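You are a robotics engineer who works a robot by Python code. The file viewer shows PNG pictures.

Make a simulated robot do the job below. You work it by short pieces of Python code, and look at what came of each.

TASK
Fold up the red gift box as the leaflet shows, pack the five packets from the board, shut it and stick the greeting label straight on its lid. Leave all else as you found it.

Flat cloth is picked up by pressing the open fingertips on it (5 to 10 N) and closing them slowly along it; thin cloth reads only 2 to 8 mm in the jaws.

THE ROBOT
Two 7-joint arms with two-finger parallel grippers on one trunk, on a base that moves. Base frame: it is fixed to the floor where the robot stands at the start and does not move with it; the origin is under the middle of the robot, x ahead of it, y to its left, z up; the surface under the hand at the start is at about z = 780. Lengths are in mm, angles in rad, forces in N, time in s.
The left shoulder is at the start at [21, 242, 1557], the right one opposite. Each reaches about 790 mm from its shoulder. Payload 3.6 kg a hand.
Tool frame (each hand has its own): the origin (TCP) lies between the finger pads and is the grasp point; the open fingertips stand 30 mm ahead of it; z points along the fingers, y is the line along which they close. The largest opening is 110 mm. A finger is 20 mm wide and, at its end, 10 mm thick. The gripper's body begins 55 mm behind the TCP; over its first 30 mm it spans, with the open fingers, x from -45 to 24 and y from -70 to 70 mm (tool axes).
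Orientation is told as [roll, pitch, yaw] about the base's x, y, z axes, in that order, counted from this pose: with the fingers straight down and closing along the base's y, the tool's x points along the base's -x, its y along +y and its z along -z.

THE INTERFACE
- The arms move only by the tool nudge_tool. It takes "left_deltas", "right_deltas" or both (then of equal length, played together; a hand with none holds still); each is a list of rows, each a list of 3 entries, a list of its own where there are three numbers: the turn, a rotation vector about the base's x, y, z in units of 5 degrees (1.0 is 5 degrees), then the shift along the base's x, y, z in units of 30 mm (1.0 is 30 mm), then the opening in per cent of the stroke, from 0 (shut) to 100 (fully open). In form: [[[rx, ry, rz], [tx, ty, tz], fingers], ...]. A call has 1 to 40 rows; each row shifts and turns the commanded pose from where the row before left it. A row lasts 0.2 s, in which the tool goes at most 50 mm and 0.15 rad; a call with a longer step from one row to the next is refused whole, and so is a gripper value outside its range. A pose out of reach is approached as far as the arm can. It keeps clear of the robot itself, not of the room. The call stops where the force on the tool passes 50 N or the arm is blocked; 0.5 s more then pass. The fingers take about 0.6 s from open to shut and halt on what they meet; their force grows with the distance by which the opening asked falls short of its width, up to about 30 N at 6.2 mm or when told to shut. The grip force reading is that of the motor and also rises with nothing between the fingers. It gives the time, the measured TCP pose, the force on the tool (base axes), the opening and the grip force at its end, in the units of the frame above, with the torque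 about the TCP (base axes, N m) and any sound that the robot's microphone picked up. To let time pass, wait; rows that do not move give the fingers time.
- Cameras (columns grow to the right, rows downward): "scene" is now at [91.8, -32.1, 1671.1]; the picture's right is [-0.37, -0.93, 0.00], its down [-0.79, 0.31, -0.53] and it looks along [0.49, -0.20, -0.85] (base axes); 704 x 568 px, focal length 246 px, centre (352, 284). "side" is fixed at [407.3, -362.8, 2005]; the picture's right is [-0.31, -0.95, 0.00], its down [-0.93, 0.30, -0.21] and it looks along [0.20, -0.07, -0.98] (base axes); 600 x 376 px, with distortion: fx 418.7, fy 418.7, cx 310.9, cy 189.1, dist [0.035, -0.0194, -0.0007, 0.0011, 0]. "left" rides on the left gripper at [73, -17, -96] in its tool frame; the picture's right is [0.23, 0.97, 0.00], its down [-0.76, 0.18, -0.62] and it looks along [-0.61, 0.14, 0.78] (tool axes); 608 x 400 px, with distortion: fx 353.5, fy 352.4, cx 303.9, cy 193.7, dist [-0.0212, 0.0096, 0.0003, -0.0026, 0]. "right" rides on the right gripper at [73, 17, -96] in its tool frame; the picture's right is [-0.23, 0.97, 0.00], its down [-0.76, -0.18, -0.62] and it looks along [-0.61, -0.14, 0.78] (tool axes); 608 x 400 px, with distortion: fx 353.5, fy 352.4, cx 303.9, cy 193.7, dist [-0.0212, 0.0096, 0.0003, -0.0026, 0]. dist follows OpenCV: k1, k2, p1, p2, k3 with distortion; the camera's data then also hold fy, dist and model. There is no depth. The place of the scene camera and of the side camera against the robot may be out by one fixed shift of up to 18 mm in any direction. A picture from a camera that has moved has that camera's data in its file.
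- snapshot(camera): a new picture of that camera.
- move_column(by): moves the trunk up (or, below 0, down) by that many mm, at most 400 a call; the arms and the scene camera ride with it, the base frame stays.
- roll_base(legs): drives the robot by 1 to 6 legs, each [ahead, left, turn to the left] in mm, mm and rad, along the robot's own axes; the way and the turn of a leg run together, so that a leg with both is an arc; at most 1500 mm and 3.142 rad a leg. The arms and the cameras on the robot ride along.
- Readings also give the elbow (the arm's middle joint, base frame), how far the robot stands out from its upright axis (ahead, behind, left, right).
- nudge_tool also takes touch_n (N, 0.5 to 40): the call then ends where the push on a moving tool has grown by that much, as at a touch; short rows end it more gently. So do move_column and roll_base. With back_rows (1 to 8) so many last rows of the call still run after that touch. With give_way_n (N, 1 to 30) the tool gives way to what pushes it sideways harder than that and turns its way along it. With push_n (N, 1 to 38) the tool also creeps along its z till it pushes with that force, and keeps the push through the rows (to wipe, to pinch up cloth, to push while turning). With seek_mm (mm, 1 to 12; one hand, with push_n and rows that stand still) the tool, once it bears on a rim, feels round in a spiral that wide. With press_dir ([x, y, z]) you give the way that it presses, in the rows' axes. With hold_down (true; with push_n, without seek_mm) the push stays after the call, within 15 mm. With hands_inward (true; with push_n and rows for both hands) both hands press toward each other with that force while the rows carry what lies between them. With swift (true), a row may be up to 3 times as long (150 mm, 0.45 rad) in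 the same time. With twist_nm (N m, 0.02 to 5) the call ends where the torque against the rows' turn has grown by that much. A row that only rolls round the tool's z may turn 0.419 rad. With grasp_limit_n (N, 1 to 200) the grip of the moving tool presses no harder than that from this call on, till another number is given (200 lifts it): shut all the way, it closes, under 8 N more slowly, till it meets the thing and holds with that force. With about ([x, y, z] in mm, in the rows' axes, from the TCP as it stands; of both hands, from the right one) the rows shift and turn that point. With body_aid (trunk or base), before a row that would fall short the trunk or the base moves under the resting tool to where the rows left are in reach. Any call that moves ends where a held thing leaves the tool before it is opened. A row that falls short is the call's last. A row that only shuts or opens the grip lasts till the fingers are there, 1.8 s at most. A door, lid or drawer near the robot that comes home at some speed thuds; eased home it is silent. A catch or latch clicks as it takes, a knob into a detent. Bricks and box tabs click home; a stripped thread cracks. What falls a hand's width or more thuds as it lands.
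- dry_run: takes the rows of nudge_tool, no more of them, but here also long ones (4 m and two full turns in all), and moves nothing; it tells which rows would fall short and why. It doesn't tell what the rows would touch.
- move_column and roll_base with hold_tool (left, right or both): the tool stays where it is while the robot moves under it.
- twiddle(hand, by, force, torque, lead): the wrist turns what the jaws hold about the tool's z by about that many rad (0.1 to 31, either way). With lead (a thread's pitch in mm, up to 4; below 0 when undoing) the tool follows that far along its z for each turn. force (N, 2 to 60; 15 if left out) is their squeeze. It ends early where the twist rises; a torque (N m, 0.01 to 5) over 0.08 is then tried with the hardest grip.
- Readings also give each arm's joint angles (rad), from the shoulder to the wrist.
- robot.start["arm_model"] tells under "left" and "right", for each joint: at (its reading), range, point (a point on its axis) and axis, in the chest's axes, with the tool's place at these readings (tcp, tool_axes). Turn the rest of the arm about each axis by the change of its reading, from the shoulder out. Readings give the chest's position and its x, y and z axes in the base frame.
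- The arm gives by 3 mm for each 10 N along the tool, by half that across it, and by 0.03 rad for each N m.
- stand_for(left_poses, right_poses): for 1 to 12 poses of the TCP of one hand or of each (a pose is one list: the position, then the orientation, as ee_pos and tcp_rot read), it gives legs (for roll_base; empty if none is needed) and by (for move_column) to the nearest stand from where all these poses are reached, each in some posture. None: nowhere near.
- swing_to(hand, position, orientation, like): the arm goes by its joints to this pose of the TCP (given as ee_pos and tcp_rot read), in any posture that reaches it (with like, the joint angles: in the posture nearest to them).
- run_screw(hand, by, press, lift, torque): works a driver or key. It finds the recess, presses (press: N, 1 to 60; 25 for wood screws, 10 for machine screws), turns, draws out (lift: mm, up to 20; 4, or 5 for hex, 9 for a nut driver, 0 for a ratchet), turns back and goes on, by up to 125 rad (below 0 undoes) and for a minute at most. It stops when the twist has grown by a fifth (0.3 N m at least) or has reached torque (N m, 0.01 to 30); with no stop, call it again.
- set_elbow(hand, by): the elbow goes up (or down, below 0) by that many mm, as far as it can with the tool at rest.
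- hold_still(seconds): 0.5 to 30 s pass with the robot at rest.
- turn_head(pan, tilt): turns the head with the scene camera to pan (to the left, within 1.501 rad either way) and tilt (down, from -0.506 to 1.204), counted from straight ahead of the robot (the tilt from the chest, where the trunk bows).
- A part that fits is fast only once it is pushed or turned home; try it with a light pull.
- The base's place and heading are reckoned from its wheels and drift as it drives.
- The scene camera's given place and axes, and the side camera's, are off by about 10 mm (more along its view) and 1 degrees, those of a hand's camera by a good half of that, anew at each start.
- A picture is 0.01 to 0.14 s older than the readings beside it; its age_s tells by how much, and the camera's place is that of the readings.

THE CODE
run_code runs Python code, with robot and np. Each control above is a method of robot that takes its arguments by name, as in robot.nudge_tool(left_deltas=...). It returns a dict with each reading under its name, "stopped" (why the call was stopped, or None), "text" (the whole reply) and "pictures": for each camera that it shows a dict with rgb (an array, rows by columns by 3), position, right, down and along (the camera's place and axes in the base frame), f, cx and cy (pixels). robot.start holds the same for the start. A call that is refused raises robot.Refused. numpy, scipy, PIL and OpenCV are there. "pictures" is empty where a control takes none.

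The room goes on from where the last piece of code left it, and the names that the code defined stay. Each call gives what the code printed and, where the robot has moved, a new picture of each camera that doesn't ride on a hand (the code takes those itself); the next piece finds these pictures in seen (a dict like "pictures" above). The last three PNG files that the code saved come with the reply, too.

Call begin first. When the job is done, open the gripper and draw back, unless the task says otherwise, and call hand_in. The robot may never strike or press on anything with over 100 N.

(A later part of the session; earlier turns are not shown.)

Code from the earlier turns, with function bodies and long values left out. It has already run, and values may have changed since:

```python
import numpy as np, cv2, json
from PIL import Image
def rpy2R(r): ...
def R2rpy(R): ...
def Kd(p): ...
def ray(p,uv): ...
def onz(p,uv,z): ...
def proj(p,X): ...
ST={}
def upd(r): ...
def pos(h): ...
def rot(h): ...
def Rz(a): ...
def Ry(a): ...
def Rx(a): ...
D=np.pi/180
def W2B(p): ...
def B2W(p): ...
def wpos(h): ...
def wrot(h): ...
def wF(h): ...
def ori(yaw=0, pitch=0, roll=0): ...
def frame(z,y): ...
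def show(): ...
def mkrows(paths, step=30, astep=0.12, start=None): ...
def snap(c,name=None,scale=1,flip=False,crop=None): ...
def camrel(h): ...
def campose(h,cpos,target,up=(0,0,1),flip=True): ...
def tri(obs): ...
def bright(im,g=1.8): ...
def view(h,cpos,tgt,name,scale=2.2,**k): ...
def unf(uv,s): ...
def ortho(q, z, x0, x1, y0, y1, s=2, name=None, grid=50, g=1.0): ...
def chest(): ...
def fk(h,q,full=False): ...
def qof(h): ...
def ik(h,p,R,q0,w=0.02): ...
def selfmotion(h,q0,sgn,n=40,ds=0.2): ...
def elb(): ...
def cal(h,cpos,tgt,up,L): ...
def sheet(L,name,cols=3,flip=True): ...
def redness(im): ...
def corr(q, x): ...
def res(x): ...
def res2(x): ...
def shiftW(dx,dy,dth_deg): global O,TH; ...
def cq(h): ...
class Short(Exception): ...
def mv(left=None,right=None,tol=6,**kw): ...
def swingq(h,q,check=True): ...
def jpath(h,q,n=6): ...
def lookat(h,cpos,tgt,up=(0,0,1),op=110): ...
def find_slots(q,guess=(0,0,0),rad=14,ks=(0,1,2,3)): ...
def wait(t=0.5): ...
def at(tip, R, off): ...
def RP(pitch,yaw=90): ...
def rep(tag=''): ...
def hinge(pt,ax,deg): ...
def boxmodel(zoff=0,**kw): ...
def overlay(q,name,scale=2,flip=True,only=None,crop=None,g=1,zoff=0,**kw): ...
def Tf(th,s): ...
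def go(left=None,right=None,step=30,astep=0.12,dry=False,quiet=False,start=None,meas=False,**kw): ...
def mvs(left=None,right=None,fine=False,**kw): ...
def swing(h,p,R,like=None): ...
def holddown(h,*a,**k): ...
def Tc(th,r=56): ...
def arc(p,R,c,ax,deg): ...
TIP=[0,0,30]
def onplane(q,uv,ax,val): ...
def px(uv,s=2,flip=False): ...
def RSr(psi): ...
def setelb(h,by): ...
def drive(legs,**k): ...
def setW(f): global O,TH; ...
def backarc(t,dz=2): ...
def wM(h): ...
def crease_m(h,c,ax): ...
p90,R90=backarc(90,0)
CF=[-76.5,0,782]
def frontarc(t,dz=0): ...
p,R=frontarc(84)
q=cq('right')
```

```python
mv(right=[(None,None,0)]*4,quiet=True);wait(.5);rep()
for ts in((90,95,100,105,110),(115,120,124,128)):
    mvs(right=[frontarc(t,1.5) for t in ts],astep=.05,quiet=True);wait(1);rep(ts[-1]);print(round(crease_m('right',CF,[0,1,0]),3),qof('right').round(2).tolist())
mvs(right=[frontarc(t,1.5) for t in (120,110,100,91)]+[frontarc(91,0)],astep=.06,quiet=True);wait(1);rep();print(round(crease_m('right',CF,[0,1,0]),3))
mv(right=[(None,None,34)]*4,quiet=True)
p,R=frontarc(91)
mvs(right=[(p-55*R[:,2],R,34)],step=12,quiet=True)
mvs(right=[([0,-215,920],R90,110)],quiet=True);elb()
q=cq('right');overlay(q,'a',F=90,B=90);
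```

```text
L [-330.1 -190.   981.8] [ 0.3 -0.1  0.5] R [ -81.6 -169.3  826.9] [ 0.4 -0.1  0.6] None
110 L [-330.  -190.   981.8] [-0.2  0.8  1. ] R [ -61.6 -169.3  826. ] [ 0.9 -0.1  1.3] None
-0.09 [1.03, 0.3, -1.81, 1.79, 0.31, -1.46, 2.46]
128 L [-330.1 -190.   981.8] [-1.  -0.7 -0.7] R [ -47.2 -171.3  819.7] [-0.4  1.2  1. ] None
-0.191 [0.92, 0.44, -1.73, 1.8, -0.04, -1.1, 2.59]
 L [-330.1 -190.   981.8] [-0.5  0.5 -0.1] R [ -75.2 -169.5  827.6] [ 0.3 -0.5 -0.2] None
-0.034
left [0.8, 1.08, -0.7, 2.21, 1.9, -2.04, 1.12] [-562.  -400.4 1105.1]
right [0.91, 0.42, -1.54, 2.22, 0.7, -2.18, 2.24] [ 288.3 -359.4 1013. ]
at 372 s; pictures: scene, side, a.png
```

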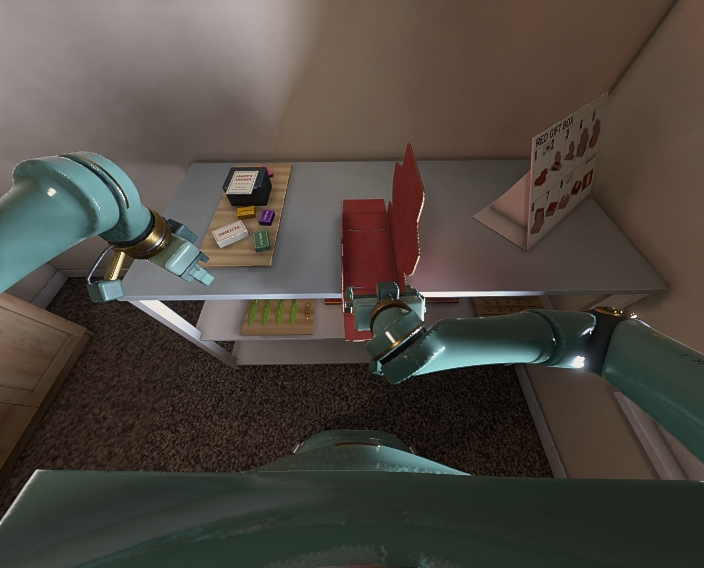

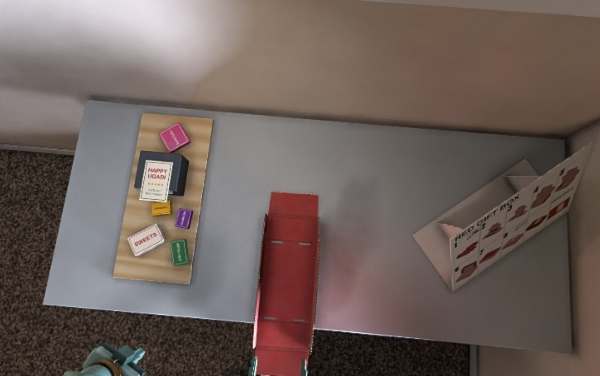

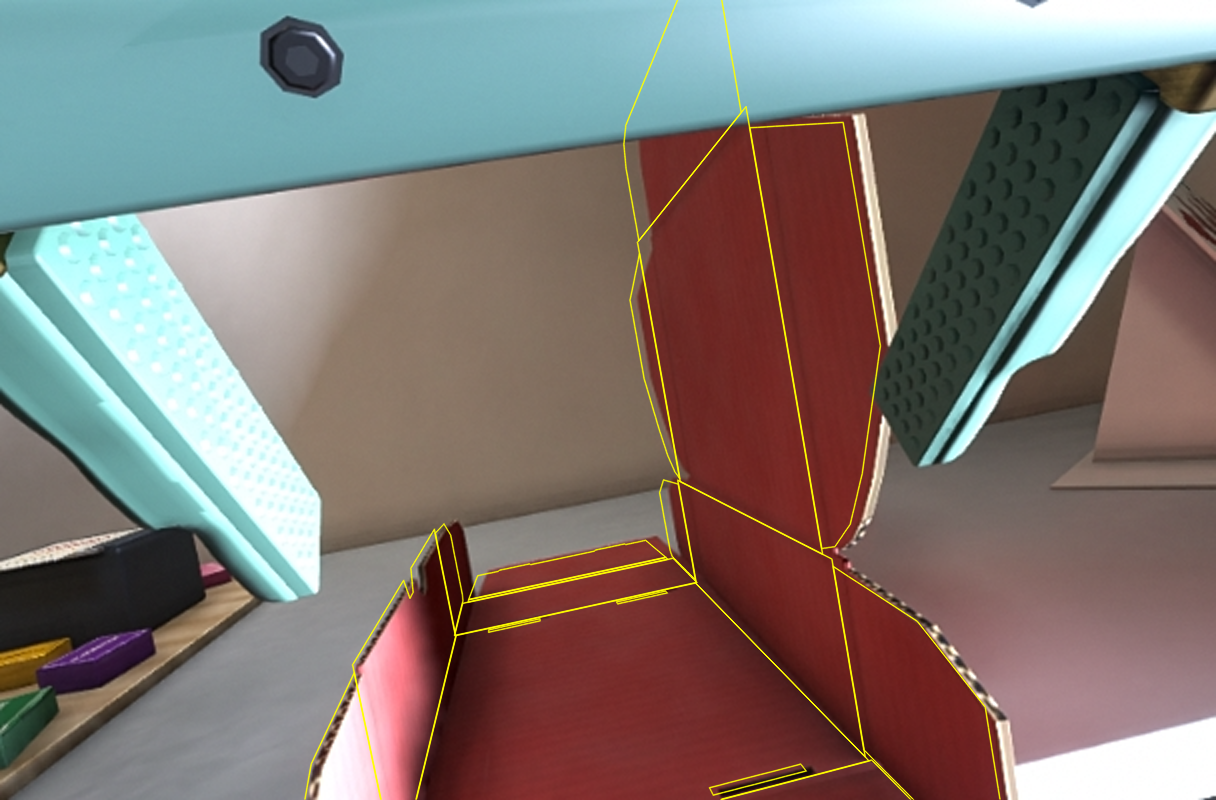

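```python
mvs(right=[([0,-215,960],R90,110)],quiet=True)
drive([[55,0,0]])
q=lookat('right',[-10,-210,1040],[0,15,780]);elb()
f=find_slots(q,(3,0,-1),rad=15);print(f);shiftW(*f)
overlay(q,'a',F=90,B=90,zoff=1.2)
def sdbox(P,lo,hi):
    lo=np.array(lo,float);hi=np.array(hi,float);d=np.abs(P-(lo+hi)/2)-(hi-lo)/2
    return np.linalg.norm(np.maximum(d,0),axis=1)+np.minimum(d.max(1),0)
def sdcap(P,a,b,r):
    a=np.array(a,float);b=np.array(b,float);t=np.clip((P-a)@(b-a)/((b-a)@(b-a)),0,1)
    return np.linalg.norm(P-a-t[:,None]*(b-a),axis=1)-r
def handsd(P,h,w):
    sy=1 if h=='right' else -1;o={}
    o['fing']=np.min([sdbox(P*[1,s,1],(-10,w/2,8),(10,w/2+10,30)) for s in(1,-1)]+[sdbox(P*[1,s,1],(-10,w/2,-55),(10,w/2+17,8)) for s in(1,-1)],0)
    o['body']=np.min([sdbox(P,(-24,-70,-100),(24,70,-55)),sdbox(P,(-45,-22,-100),(0,22,-60))],0)
    o['wrist']=np.minimum(sdcap(P,(0,0,-110),(0,0,-150),36),sdcap(P,(0,0,-175),(0,0,-195),52))
    o['cam']=np.minimum(sdcap(P,(78,17*sy,-103),(79,17*sy,-104),22),sdcap(P,(78,17*sy,-110),(30,0,-130),10))
    return o
def samples(P,d=6):
    n=np.cross(P[1]-P[0],P[-1]-P[0]);n/=np.linalg.norm(n);u=(P[1]-P[0])/np.linalg.norm(P[1]-P[0]);v=np.cross(n,u)
    Q=np.c_[(P-P[0])@u,(P-P[0])@v].astype(np.float32)
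    g=np.array([(a,b) for a in np.arange(Q[:,0].min(),Q[:,0].max(),d) for b in np.arange(Q[:,1].min(),Q[:,1].max(),d) if cv2.pointPolygonTest(Q,(float(a),float(b)),False)>=0])
    E=np.vstack([np.linspace(P[i],P[(i+1)%len(P)],int(np.linalg.norm(P[(i+1)%len(P)]-P[i])/3)+2) for i in range(len(P))])
    return np.vstack([E,P[0]+g[:,:1]*u+g[:,1:]*v]) if len(g) else E
def clear(h,p,R,w,lim=10,**st):
    out=[]
    for n,P in boxmodel(**st).items():
        if n.startswith('slot'): continue
        S=(samples(P,8)-p)@R
        for k,d in handsd(S,h,w).items():
            if d.min()-1.25<lim: out.append('%s-%s %.0f'%(k,n,d.min()-1.25))
    return out
print(B2W(ST['chest position']))
```

```text
stopped None base [ -66.7 -559.4    0. ] 86.5728015417255 [444.0, 315.0, 584.0, 398.0]
left [0.8, 1.08, -0.7, 2.21, 1.9, -2.05, 1.12] [-560.6 -344.5 1102.7]
right [1.12, 0.27, -1.16, 1.79, 1.94, -2.4, 1.97] [ 252.9 -245.5 1063.7]
2 [  42.3 -110.5] 33.1
3 [ -38.4 -109. ] 32.3
(np.float64(3.8995653874706213), np.float64(-2.804158549769724), np.float64(-1.0561088893916752))
[ -57.8 -514.2 1218.9]
at 377 s; pictures: scene, side, a.png
```

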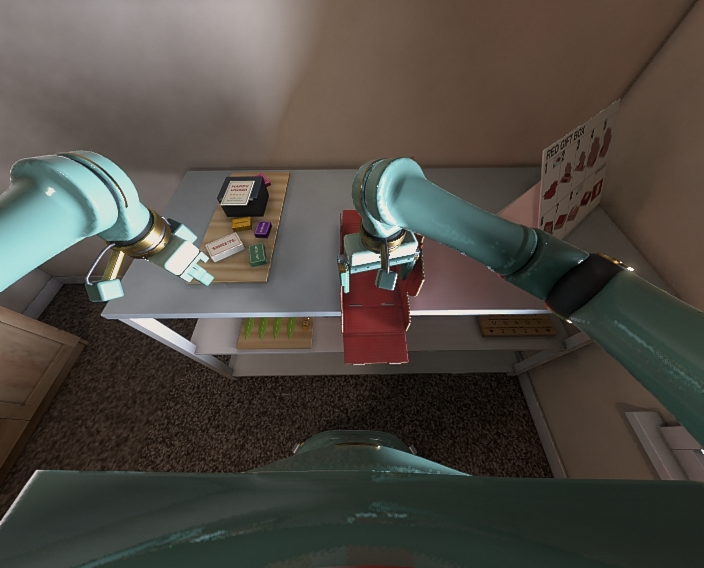

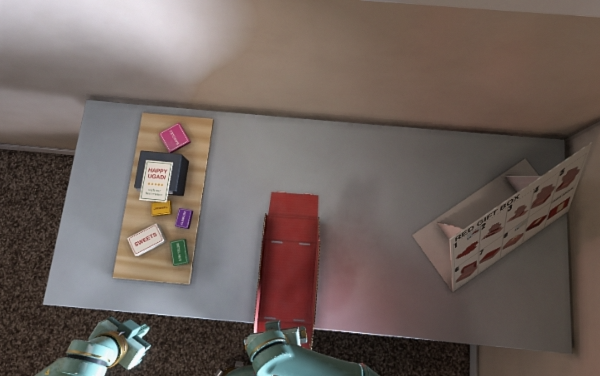

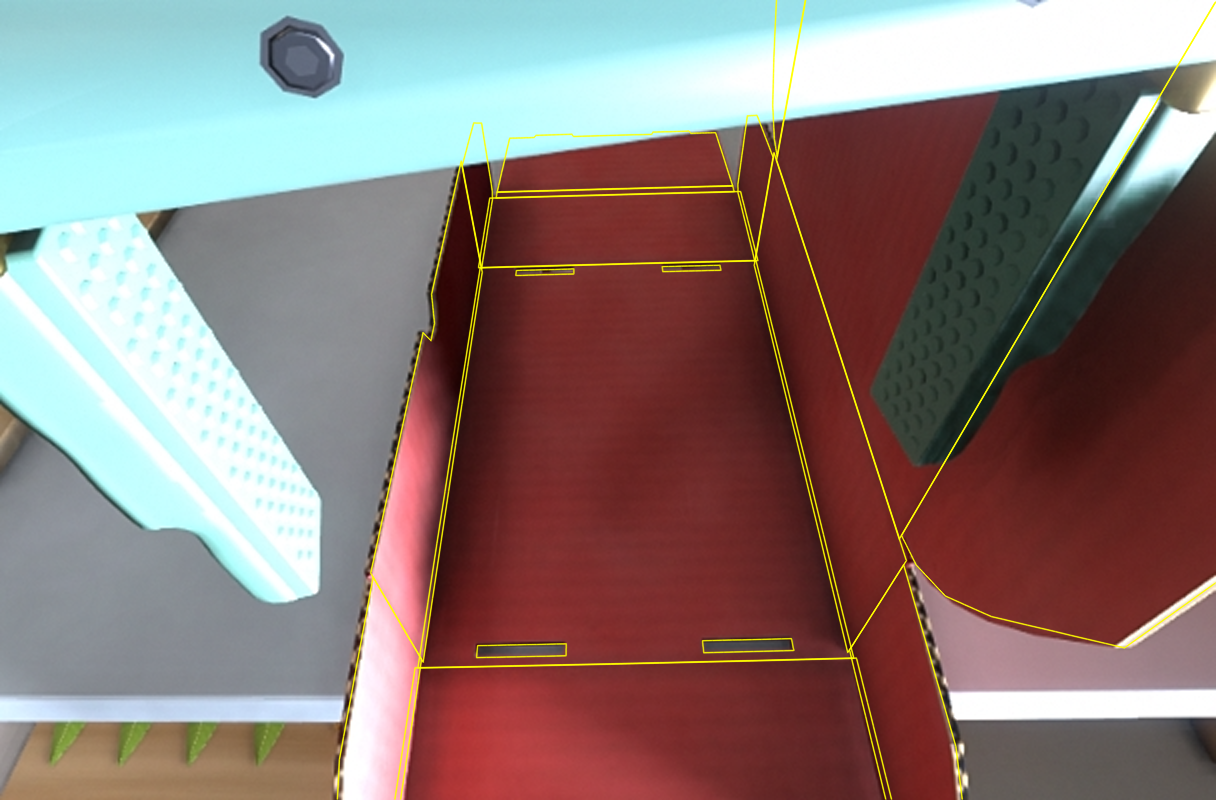

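```python
def stick(tau,yaw=0,base=180): return Rz(yaw*D)@Rx(tau*D)@ori(base)
def ear_tip(sx,sy,a,r=50,z=812,off=12.5):
    e=np.array([-sx*np.sin(a*D),sy*np.cos(a*D),0]);n=np.array([sx*np.cos(a*D),sy*np.sin(a*D),0])
    return np.array([sx*77,sy*110,z])+r*e+off*n
def support(R,n):  # how far the shut fingertip reaches from its centre along -n
    return max(-(R@np.array([a,b,0]))@n for a in(-10,10) for b in(-10,10))
def earpose(sx,sy,a,R,r=50,z=814,gap=0):
    n=np.array([sx*np.cos(a*D),sy*np.sin(a*D),0])
    return at(ear_tip(sx,sy,a,r,z,support(R,n)+1.25+gap),R,TIP),R
q0=qof('right')
for a,tau,yaw in((0,50,0),(30,50,-0),(60,50,-0),(90,50,-5),(110,50,-10),(129,50,-15)):
    p,R=earpose(1,-1,a,stick(tau,yaw));q0,e1,e2=ik('right',p,R,q0)
    print(a,p,clear('right',p,R,0,F=90,B=90,BR=a),q0.round(2).tolist(),round(e1))
for a,tau,yaw in((0,45,0),(30,45,0),(60,45,0),(90,45,5),(110,45,10),(129,45,15)):
    p,R=earpose(-1,-1,a,stick(tau,yaw));q0,e1,e2=ik('right',p,R,q0)
    print(a,p,clear('right',p,R,0,F=90,B=90,BR=93,FR=a),q0.round(2).tolist(),round(e1))
RHL=Ry(-12*D)@Rx(18*D)@ori(0);pHL=at([-15,45,784],RHL,TIP)
print(clear('left',pHL,RHL,0,F=90,B=90));q_,e1,e2=ik('left',pHL,RHL,qof('left'));print(q_.round(2).tolist(),e1,fk('left',q_,True)[2][5])
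```

```text
0 [  88.2 -183.   833.3] ['fing-BR -0'] [1.45, 0.4, -2.43, 2.18, 0.61, -1.9, 1.35] 0
30 [  63.4 -182.8  833.3] ['fing-BR 2'] [1.42, 0.34, -2.37, 2.15, 0.68, -1.94, 1.35] 0
60 [  39.6 -168.2  833.3] ['fing-BR 2'] [1.42, 0.27, -2.33, 2.08, 0.72, -1.91, 1.32] 0
90 [  25.  -141.4  833.3] ['fing-BR 2'] [1.41, 0.22, -2.26, 1.97, 0.82, -1.89, 1.31] 0
110 [  22.8 -124.3  833.3] ['fing-BR 2'] [1.4, 0.2, -2.21, 1.89, 0.89, -1.91, 1.32] 0
129 [  25.2 -109.4  833.3] ['fing-BR 3'] [1.39, 0.18, -2.17, 1.82, 0.96, -1.92, 1.34] 0
0 [ -88.2 -181.2  835.2] ['fing-FR -0'] [1.34, -0.06, -2.14, 1.82, 1.01, -1.95, 1.25] 0
30 [ -63.6 -181.2  835.2] ['fing-FR 2'] [1.35, 0.01, -2.16, 1.89, 0.98, -1.95, 1.26] 0
60 [ -39.9 -166.9  835.2] ['fing-FR 2'] [1.39, 0.08, -2.19, 1.93, 0.93, -1.88, 1.23] 0
90 [ -25.2 -140.3  835.2] ['fing-FR 2'] [1.47, 0.14, -2.24, 1.92, 0.8, -1.66, 1.09] 0
110 [ -22.9 -123.1  835.2] ['fing-FR 2'] [1.52, 0.16, -2.28, 1.9, 0.71, -1.5, 0.99] 0
129 [ -25.2 -108.2  835.2] ['fing-FR 3', 'cam-DR -5'] [1.56, 0.17, -2.31, 1.87, 0.63, -1.34, 0.9] 0
['fing-floor -2']
[1.1, -0.0, -1.24, 0.88, 1.14, -1.25, -0.28] 0.11903038611364938 [-58.5 -23.1 988.7]
at 377 s; pictures: none, as the robot has not moved
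```

```python
p=wpos('right')
mvs(right=[(p+[-15,-20,0],None,0),([0,-225,960],None,0)],quiet=True)
pS,RSk=earpose(1,-1,0,stick(50),gap=12)
go(right=[(pS+[10,-45,60],RSk)],dry=True)
mvs(right=[(pS+[10,-45,60],RSk)],quiet=True);elb()
go(left=[(pHL+[-15,0,110],RHL,0),(pHL+[0,0,20],RHL,0)],dry=True)
mvs(left=[(pHL+[-15,0,110],RHL,0),(pHL+[0,0,20],RHL,0)],quiet=True);elb()
mv(left=[(pHL+[0,0,-6],RHL)],step=2,touch_n=3,quiet=True)
holddown('left',14);show();elb()
```

```text
14 every row is in reach
left [0.8, 1.08, -0.7, 2.21, 1.9, -2.05, 1.12] [-560.1 -353.6 1104.8]
right [1.19, 0.74, -2.11, 2.49, 0.55, -2.12, 1.06] [ 384.6 -302.8 1088.8]
16 every row is in reach
left [1.02, -0.02, -1.02, 0.94, 1.02, -1.4, -0.3] [-258.7 -228.1 1034.9]
right [1.19, 0.74, -2.11, 2.49, 0.55, -2.12, 1.06] [ 387.1 -300.8 1087.4]
l [-20.7  36.8 813.1] rpy [ 18.4 -12.1  -0.2] F [-1.3  0.7 14.5] M [0.09, -0.06, 0.02] op 0.1 gf 22.1
r [ 112.4 -232.8  895.9] rpy [ -50.    -0.2 -179.9] F [ 0.5 -1.   0.5] M [-0.03, -0.03, -0.02] op 0.2 gf 23.1
stopped None t 390.5
left [1.01, -0.04, -1.03, 0.88, 0.99, -1.32, -0.35] [-248.5 -234.5 1034.1]
right [1.19, 0.74, -2.11, 2.49, 0.55, -2.12, 1.06] [ 387.1 -300.8 1087.4]
at 391 s; pictures: scene, side
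```

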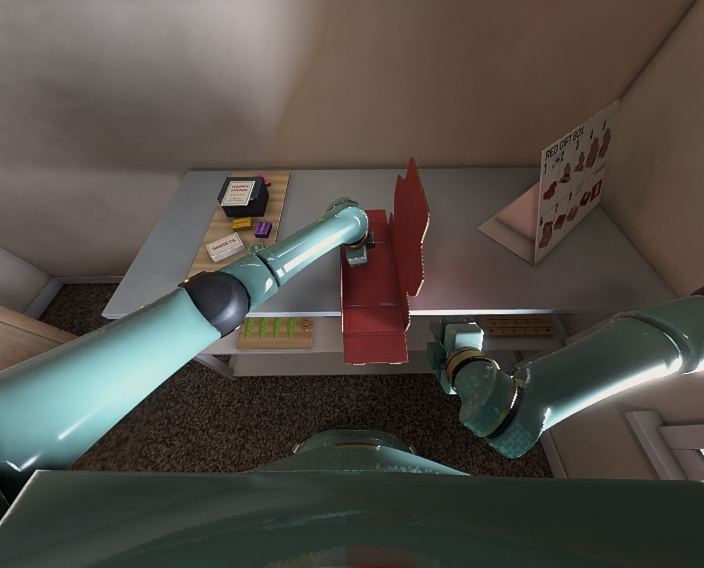

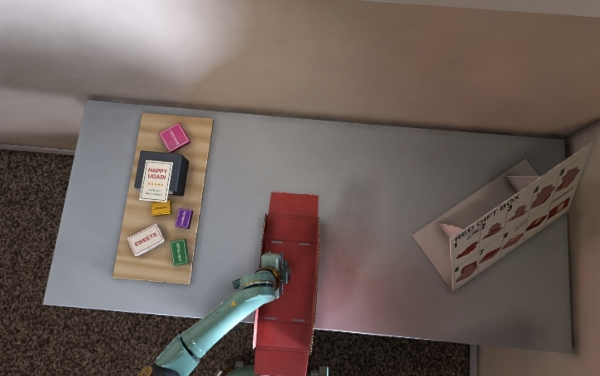

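```python
def yw(a): return float(np.interp(a,[60,90,110,129],[0,-5,-10,-15]))
mvs(right=[(pS,RSk)],step=15,quiet=True,fine=True)
for aa in((0,15,30,45),(60,75,90),(100,110,120,129)):
    mvs(right=[earpose(1,-1,a,stick(50,yw(a))) for a in aa],step=5,quiet=True,touch_n=8);rep(aa[-1])
q=cq('right');overlay(q,'a',F=90,B=90,BR=129)
mvs(right=[earpose(1,-1,a,stick(50,yw(a))) for a in(115,100,85)]+[earpose(1,-1,85,stick(50),gap=25)],step=8,quiet=True);rep()
q=cq('right');overlay(q,'b',F=90,B=90,BR=90);elb()
```

```text
45 L [-20.8  36.8 813.3] [-2.   0.2 13. ] R [  51.6 -178.1  833.1] [ 2.9 -1.9  0.9] None
90 L [-21.2  36.6 813.4] [-2.3 -0.1 13.5] R [  39.  -166.6  834. ] [ 1.8 -2.   1.9] stopped in row 6 (right hand): the force on the tool changed by as much as was asked; the commanded pose now lies on the row's line, as far along as the tool got
129 L [-21.1  37.  813. ] [-2.2 -2.7 14.8] R [  38.2 -164.6  834.1] [ 0.2 -1.4  0.2] stopped in row 3 (right hand): the force on the tool changed by as much as was asked; the commanded pose now lies on the row's line, as far along as the tool got
 L [-21.  37. 813.] [-3.2 -2.1 14.9] R [  29.3 -170.6  832.6] [ 0.5 -0.3 -0.1] None
left [1.01, -0.04, -1.03, 0.87, 0.99, -1.33, -0.35] [-246.  -234.9 1031.5]
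right [1.14, 0.4, -2.02, 2.06, 0.6, -1.97, 1.03] [ 291.  -263.6 1051.7]
at 404 s; pictures: scene, side, a.png, b.png
```

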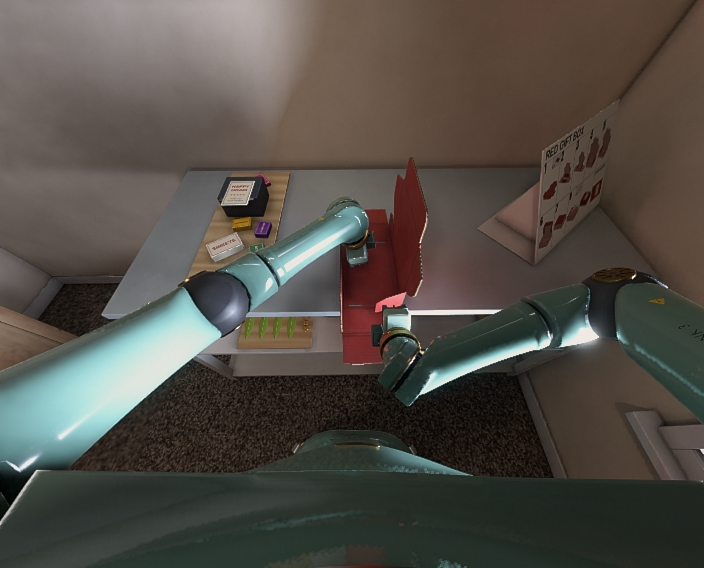

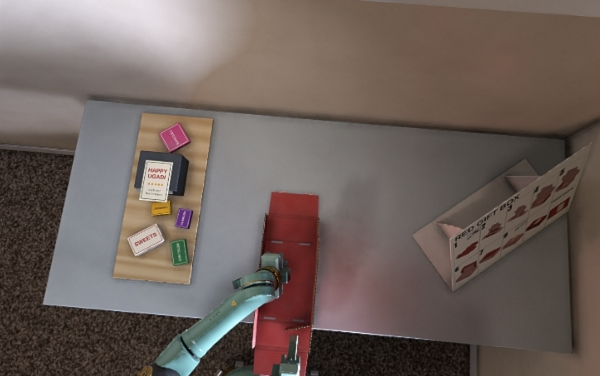

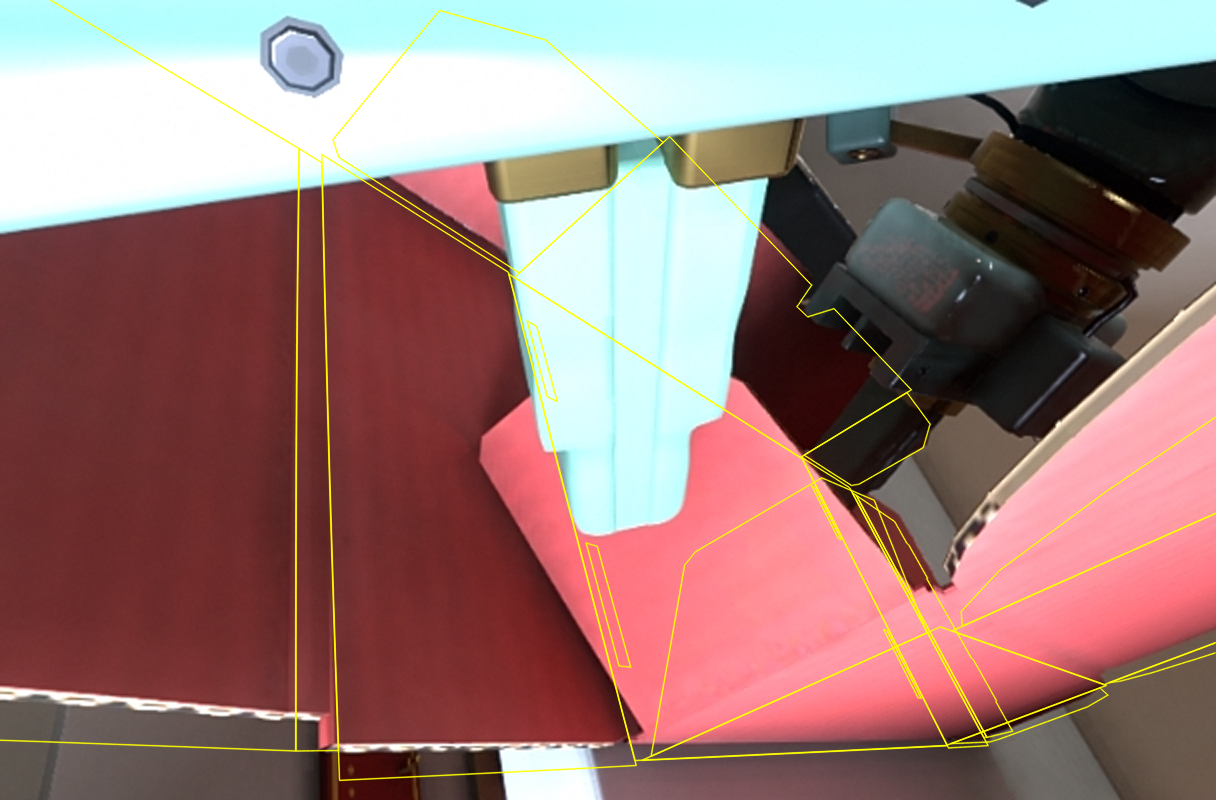

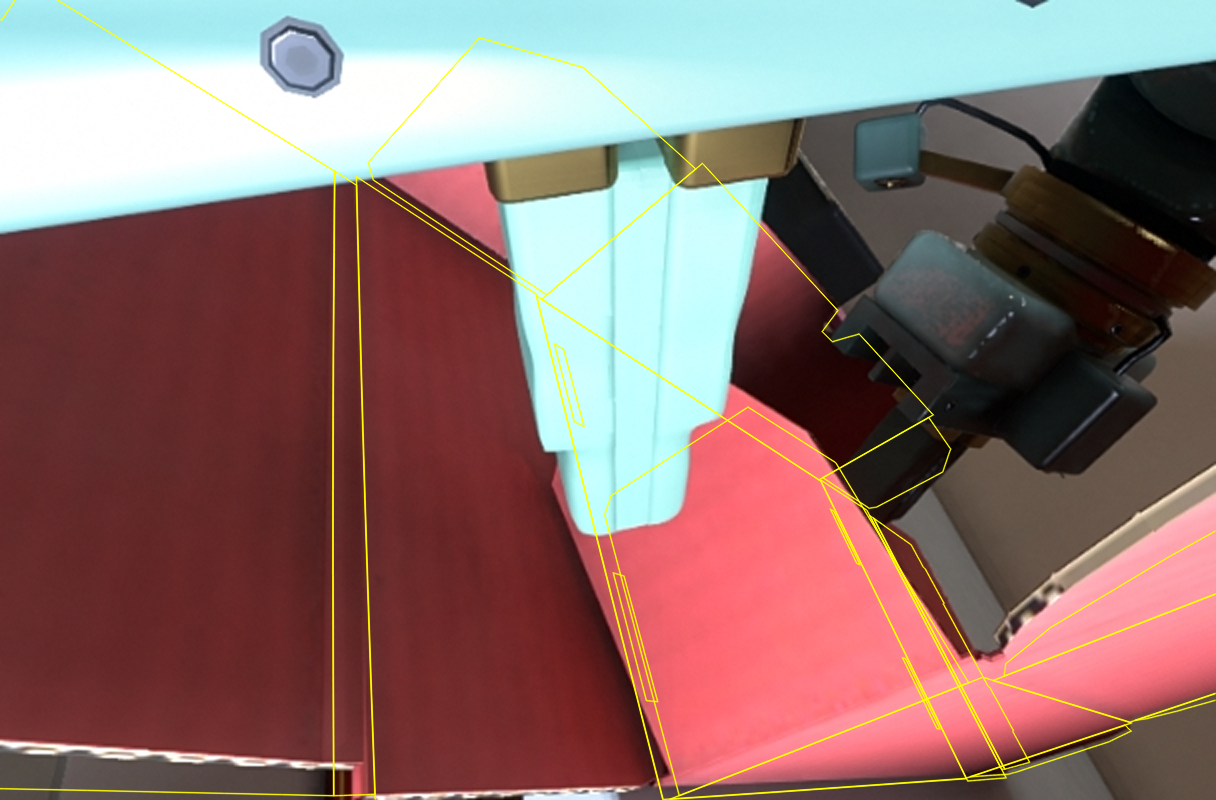

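```python
def epose(sx,sy,a,R,dx=0,**k):
    p,R=earpose(sx,sy,a,R,**k);return p+[dx,0,0],R
mvs(right=[epose(1,-1,70,stick(50),-2,z=806,gap=4)],step=8,quiet=True)
for aa in((80,90),(100,110),(120,131)):
    mvs(right=[epose(1,-1,a,stick(50,yw(a)),-2,z=806+(a-70)*.06) for a in aa],step=4,quiet=True,touch_n=8);rep(aa[-1])
q=cq('right');overlay(q,'a',F=90,B=90,BR=129,x=-2)
mvs(right=[epose(1,-1,a,stick(50,yw(a)),-2,z=810) for a in(115,100,85)]+[earpose(1,-1,85,stick(50),gap=30,z=830)],step=8,quiet=True);rep()
q=cq('right');overlay(q,'b',F=90,B=90,BR=90,x=-2);elb()
```

```text
90 L [-20.9  37.1 813. ] [-2.6 -1.4 14.5] R [  21.9 -142.3  826.6] [ 0.7  0.7 -0.2] None
110 L [-20.9  37.1 813. ] [-2.  -1.7 14.3] R [  20.3 -124.2  828.2] [-1.1 -0.5 -0.5] None
131 L [-20.8  37.1 813. ] [-3.7 -1.7 14.2] R [  22.2 -107.8  830.1] [ 1.1 -1.1  0.1] None
 L [-20.8  37.1 813.1] [-2.2 -2.9 14.9] R [  29.3 -176.6  848.4] [-0.4  0.   0.8] None
left [1.01, -0.04, -1.03, 0.87, 0.99, -1.33, -0.35] [-251.  -237.7 1035.5]
right [1.15, 0.42, -2.0, 2.12, 0.64, -2.04, 1.04] [ 298.8 -262.8 1054.9]
at 415 s; pictures: scene, side, a.png, b.png
```

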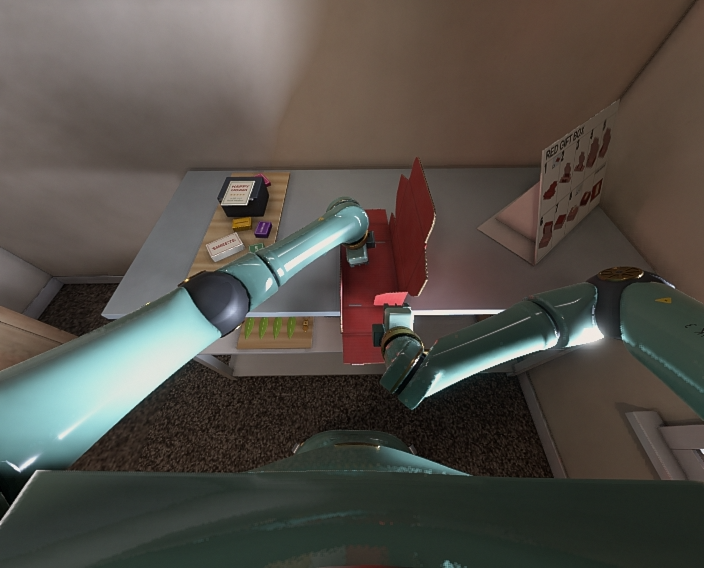

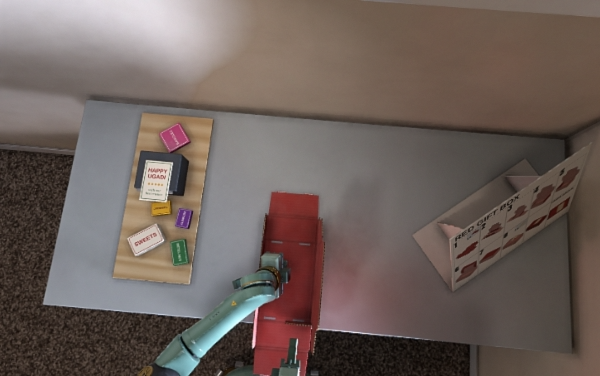

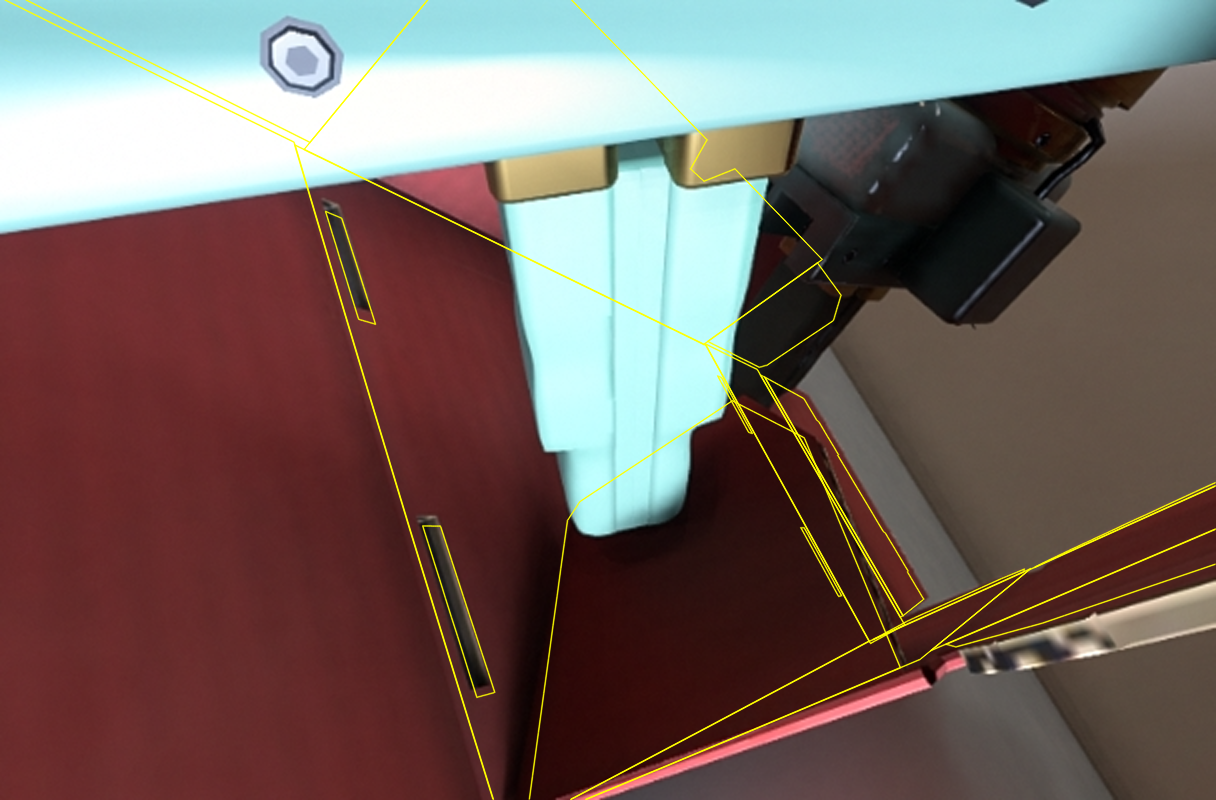

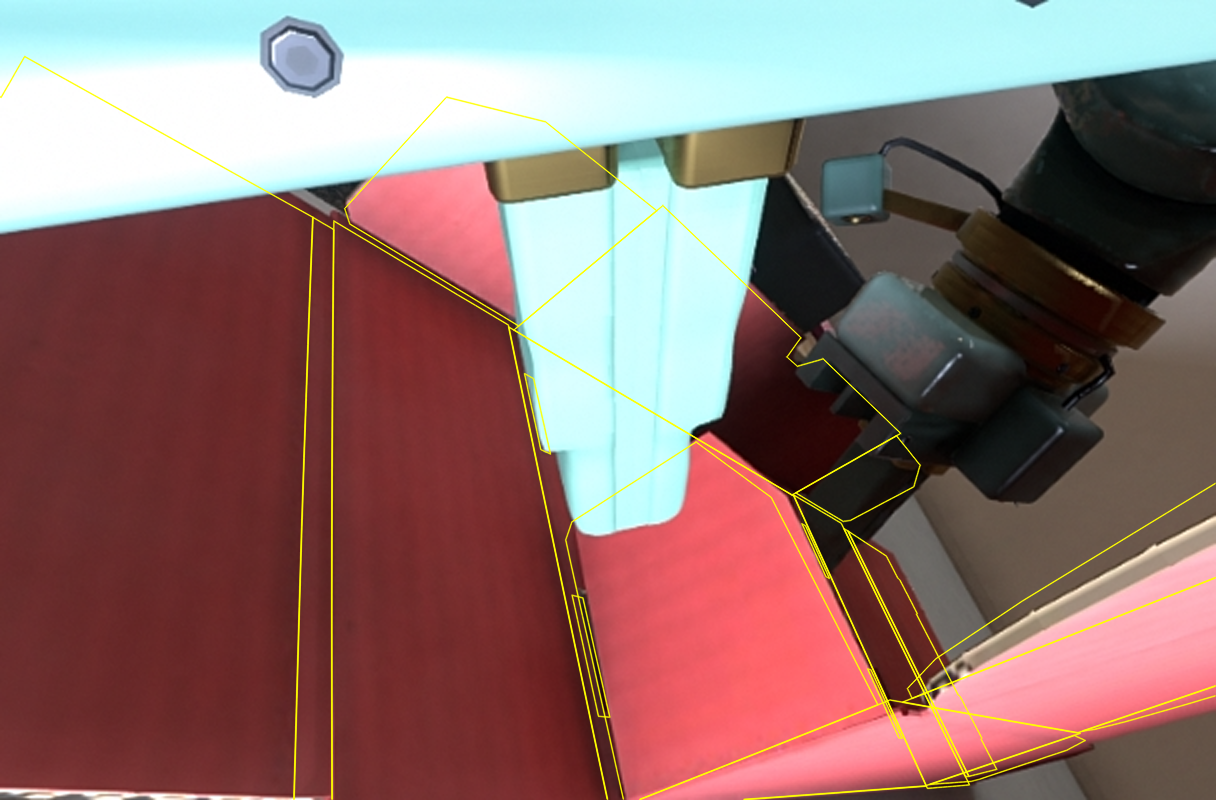

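```python
Rk=stick(52)
def fe(a,gap=0): return epose(-1,-1,a,Rk,-2.5,r=float(np.interp(a,[0,90,131],[58,48,50])),z=float(np.interp(a,[0,30,90,131],[799,800,811,812])),gap=gap)
p,R=fe(0,12)
mvs(right=[([0,-225,890],Rk),(p+[-5,-15,75],Rk),(p,Rk)],step=20,quiet=True,fine=True);elb()
for aa in((0,15,30,45),(60,75,90),(100,110,120,131)):
    r=mvs(right=[fe(a) for a in aa],step=4,quiet=True,touch_n=8);rep(aa[-1])
    if r['stopped']: break
q=cq('right');overlay(q,'a',F=90,B=88,BR=93,FR=131,x=-2.5);
```

```text
["right hand out of reach, approached as far as the arm can: row 3 (row 3: the arm would meet the robot's body; short by 17.0 mm and 0.0 rad)"]
l [-20.8  37.1 813.1] rpy [ 18.2 -12.   -0.1] F [-1.8 -0.8 14.4] M [0.13, -0.03, 0.02] op 0.1 gf 22.9
r [  12.6 -203.   869. ] rpy [-51.2   0.2 179.4] F [ 0.8 -0.3 -0.6] M [0.01, 0.02, -0.04] op 0.2 gf 23.5
stopped None t 416.1
left [1.01, -0.04, -1.03, 0.87, 0.99, -1.33, -0.35] [-251.  -237.7 1035.5]
right [1.06, 0.39, -1.92, 2.2, 0.71, -2.25, 1.09] [ 283.8 -271.8 1033.6]
Traceback (most recent call last):
  File "code70", line 5, in <module>
    mvs(right=[([0,-225,890],Rk),(p+[-5,-15,75],Rk),(p,Rk)],step=20,quiet=True,fine=True);elb()
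    ~~~^^^^^^^^^^^^^^^^^^^^^^^^^^^^^^^^^^^^^^^^^^^^^^^^^^^^^^^^^^^^^^^^^^^^^^^^^^^^^^^^^^
  File "code41", line 27, in mvs
    r=mv(left=left,right=right,quiet=True,**kw)
  File "code28", line 8, in mv
    if bad: show();elb();raise Short(str(bad))
                         ^^^^^^^^^^^^^^^^^^^^^
Short: ["right hand out of reach, approached as far as the arm can: row 3 (row 3: the arm would meet the robot's body; short by 17.0 mm and 0.0 rad)"]
at 416 s; pictures: scene, side
```

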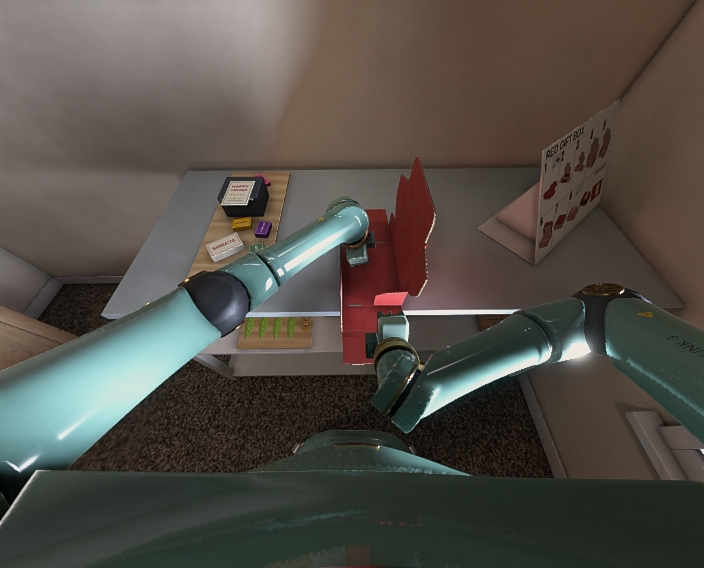

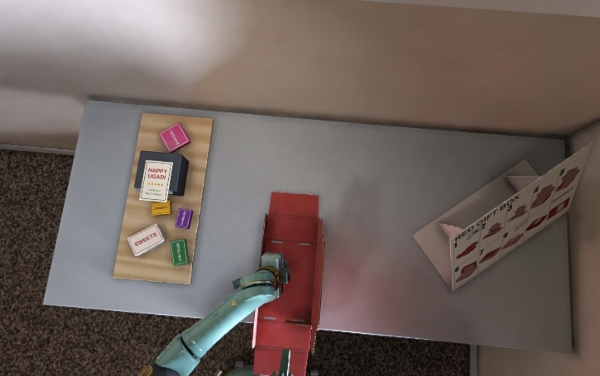

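```python
def Rk(a): return stick(float(np.interp(a,[0,60,131],[33,38,52])))
def fe(a,gap=0): return epose(-1,-1,a,Rk(a),-2.5,r=float(np.interp(a,[0,90,131],[58,48,50])),z=float(np.interp(a,[0,30,90,131],[799,800,811,812])),gap=gap)
for a in(0,30,60,90,110,131): print(a,clear('right',*fe(a),0,F=90,B=88,BR=93,FR=a,x=-2.5))
p,R=fe(0,12)
pa=[([0,-190,890],R),(p+[-5,0,72],R),(p,R)]
go(right=pa+[fe(a) for a in (0,30,60,90,110,131)],dry=True)
mvs(right=pa,step=20,quiet=True,fine=True);elb()
for aa in((0,15,30,45),(60,75,90),(100,110,120,131)):
    r=mvs(right=[fe(a) for a in aa],step=4,quiet=True,touch_n=8);rep(aa[-1])
    if r['stopped']: break
q=cq('right');overlay(q,'a',F=90,B=88,BR=93,FR=131,x=-2.5);
```

```text
0 ['fing-FR -0']
30 ['fing-FR 2']
60 ['fing-FR 2']
90 ['fing-FR 1']
110 ['fing-FR 2']
131 ['fing-FR 2']
16 every row is in reach
left [1.01, -0.04, -1.03, 0.87, 0.99, -1.32, -0.35] [-249.2 -232.5 1034.5]
right [1.08, 0.04, -1.8, 1.75, 0.99, -1.94, 0.86] [ 178.6 -254.  1030.4]
45 L [-20.8  37.1 813. ] [-0.4  0.1 15.2] R [ -51.9 -176.2  827.3] [0.1 0.2 0.3] None
90 L [-20.8  37.1 813. ] [-0.6 -0.  15. ] R [ -31.3 -140.   831.8] [ 0.7 -0.7 -0.2] None
131 L [-20.8  37.1 813. ] [-1.   0.2 14.2] R [ -34.2 -112.3  830.1] [-0.3 -1.  -1.2] None
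at 431 s; pictures: scene, side, a.png
```

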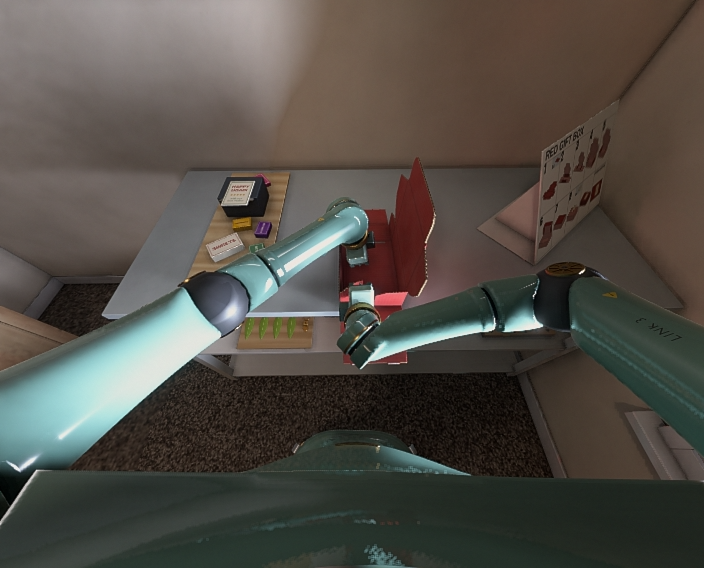

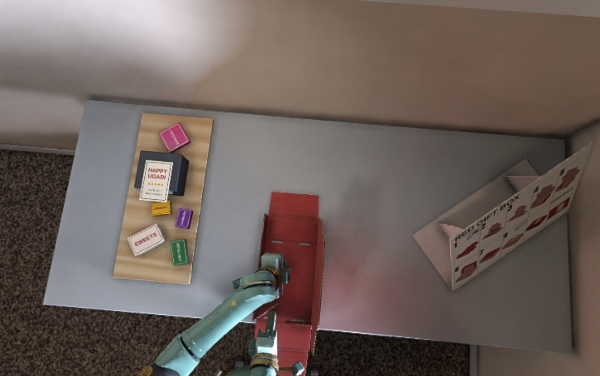

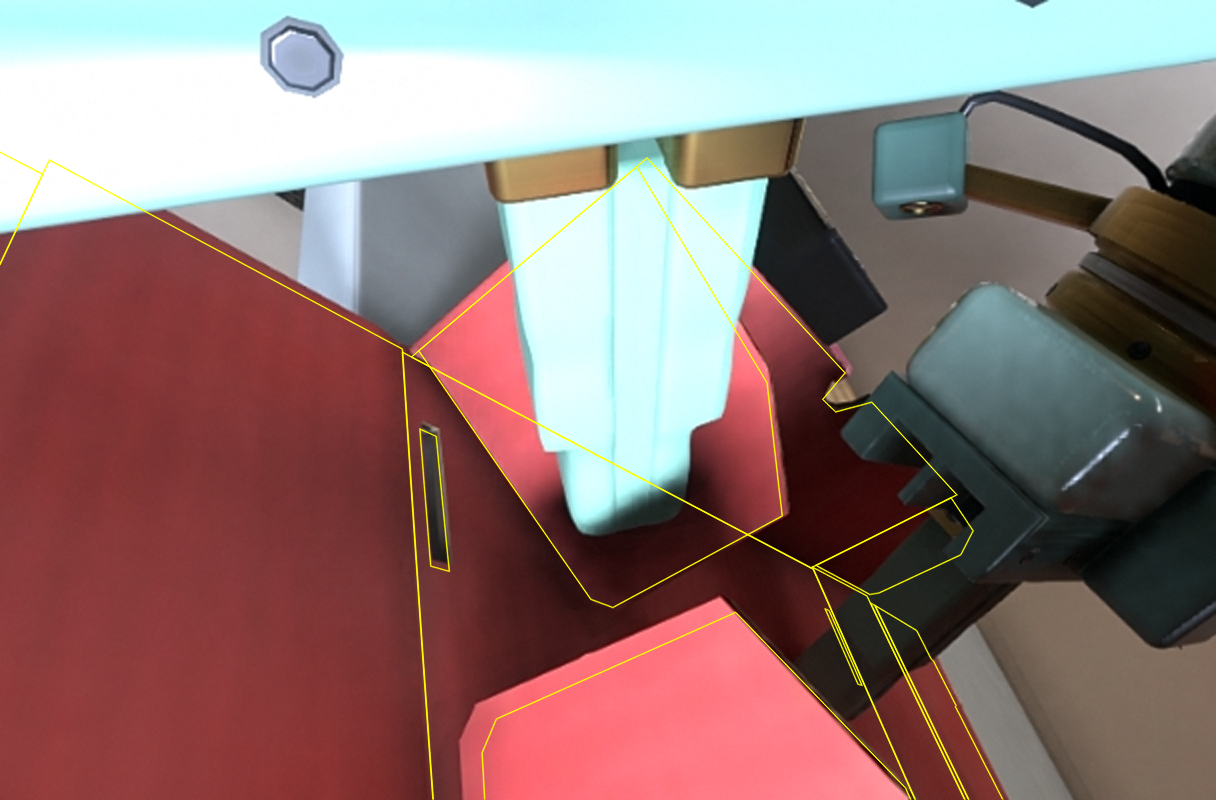

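```python
mvs(right=[fe(a) for a in(115,100,85)]+[fe(85,25)],step=8,quiet=True)
mvs(right=[([0,-190,880],stick(35))],quiet=True)
q=cq('right');overlay(q,'a',F=90,B=88,BR=90,FR=90,x=-2.5)
ql=cq('left');overlay(ql,'b',F=90,B=88,BR=90,FR=90,x=-2.5)
sc=cq('scene');Image.fromarray(sc['rgb'][140:400,250:500]).resize((1000,1040),Image.LANCZOS).save('c.png')
```

```text
at 435 s; pictures: scene, side, a.png, b.png, c.png
```

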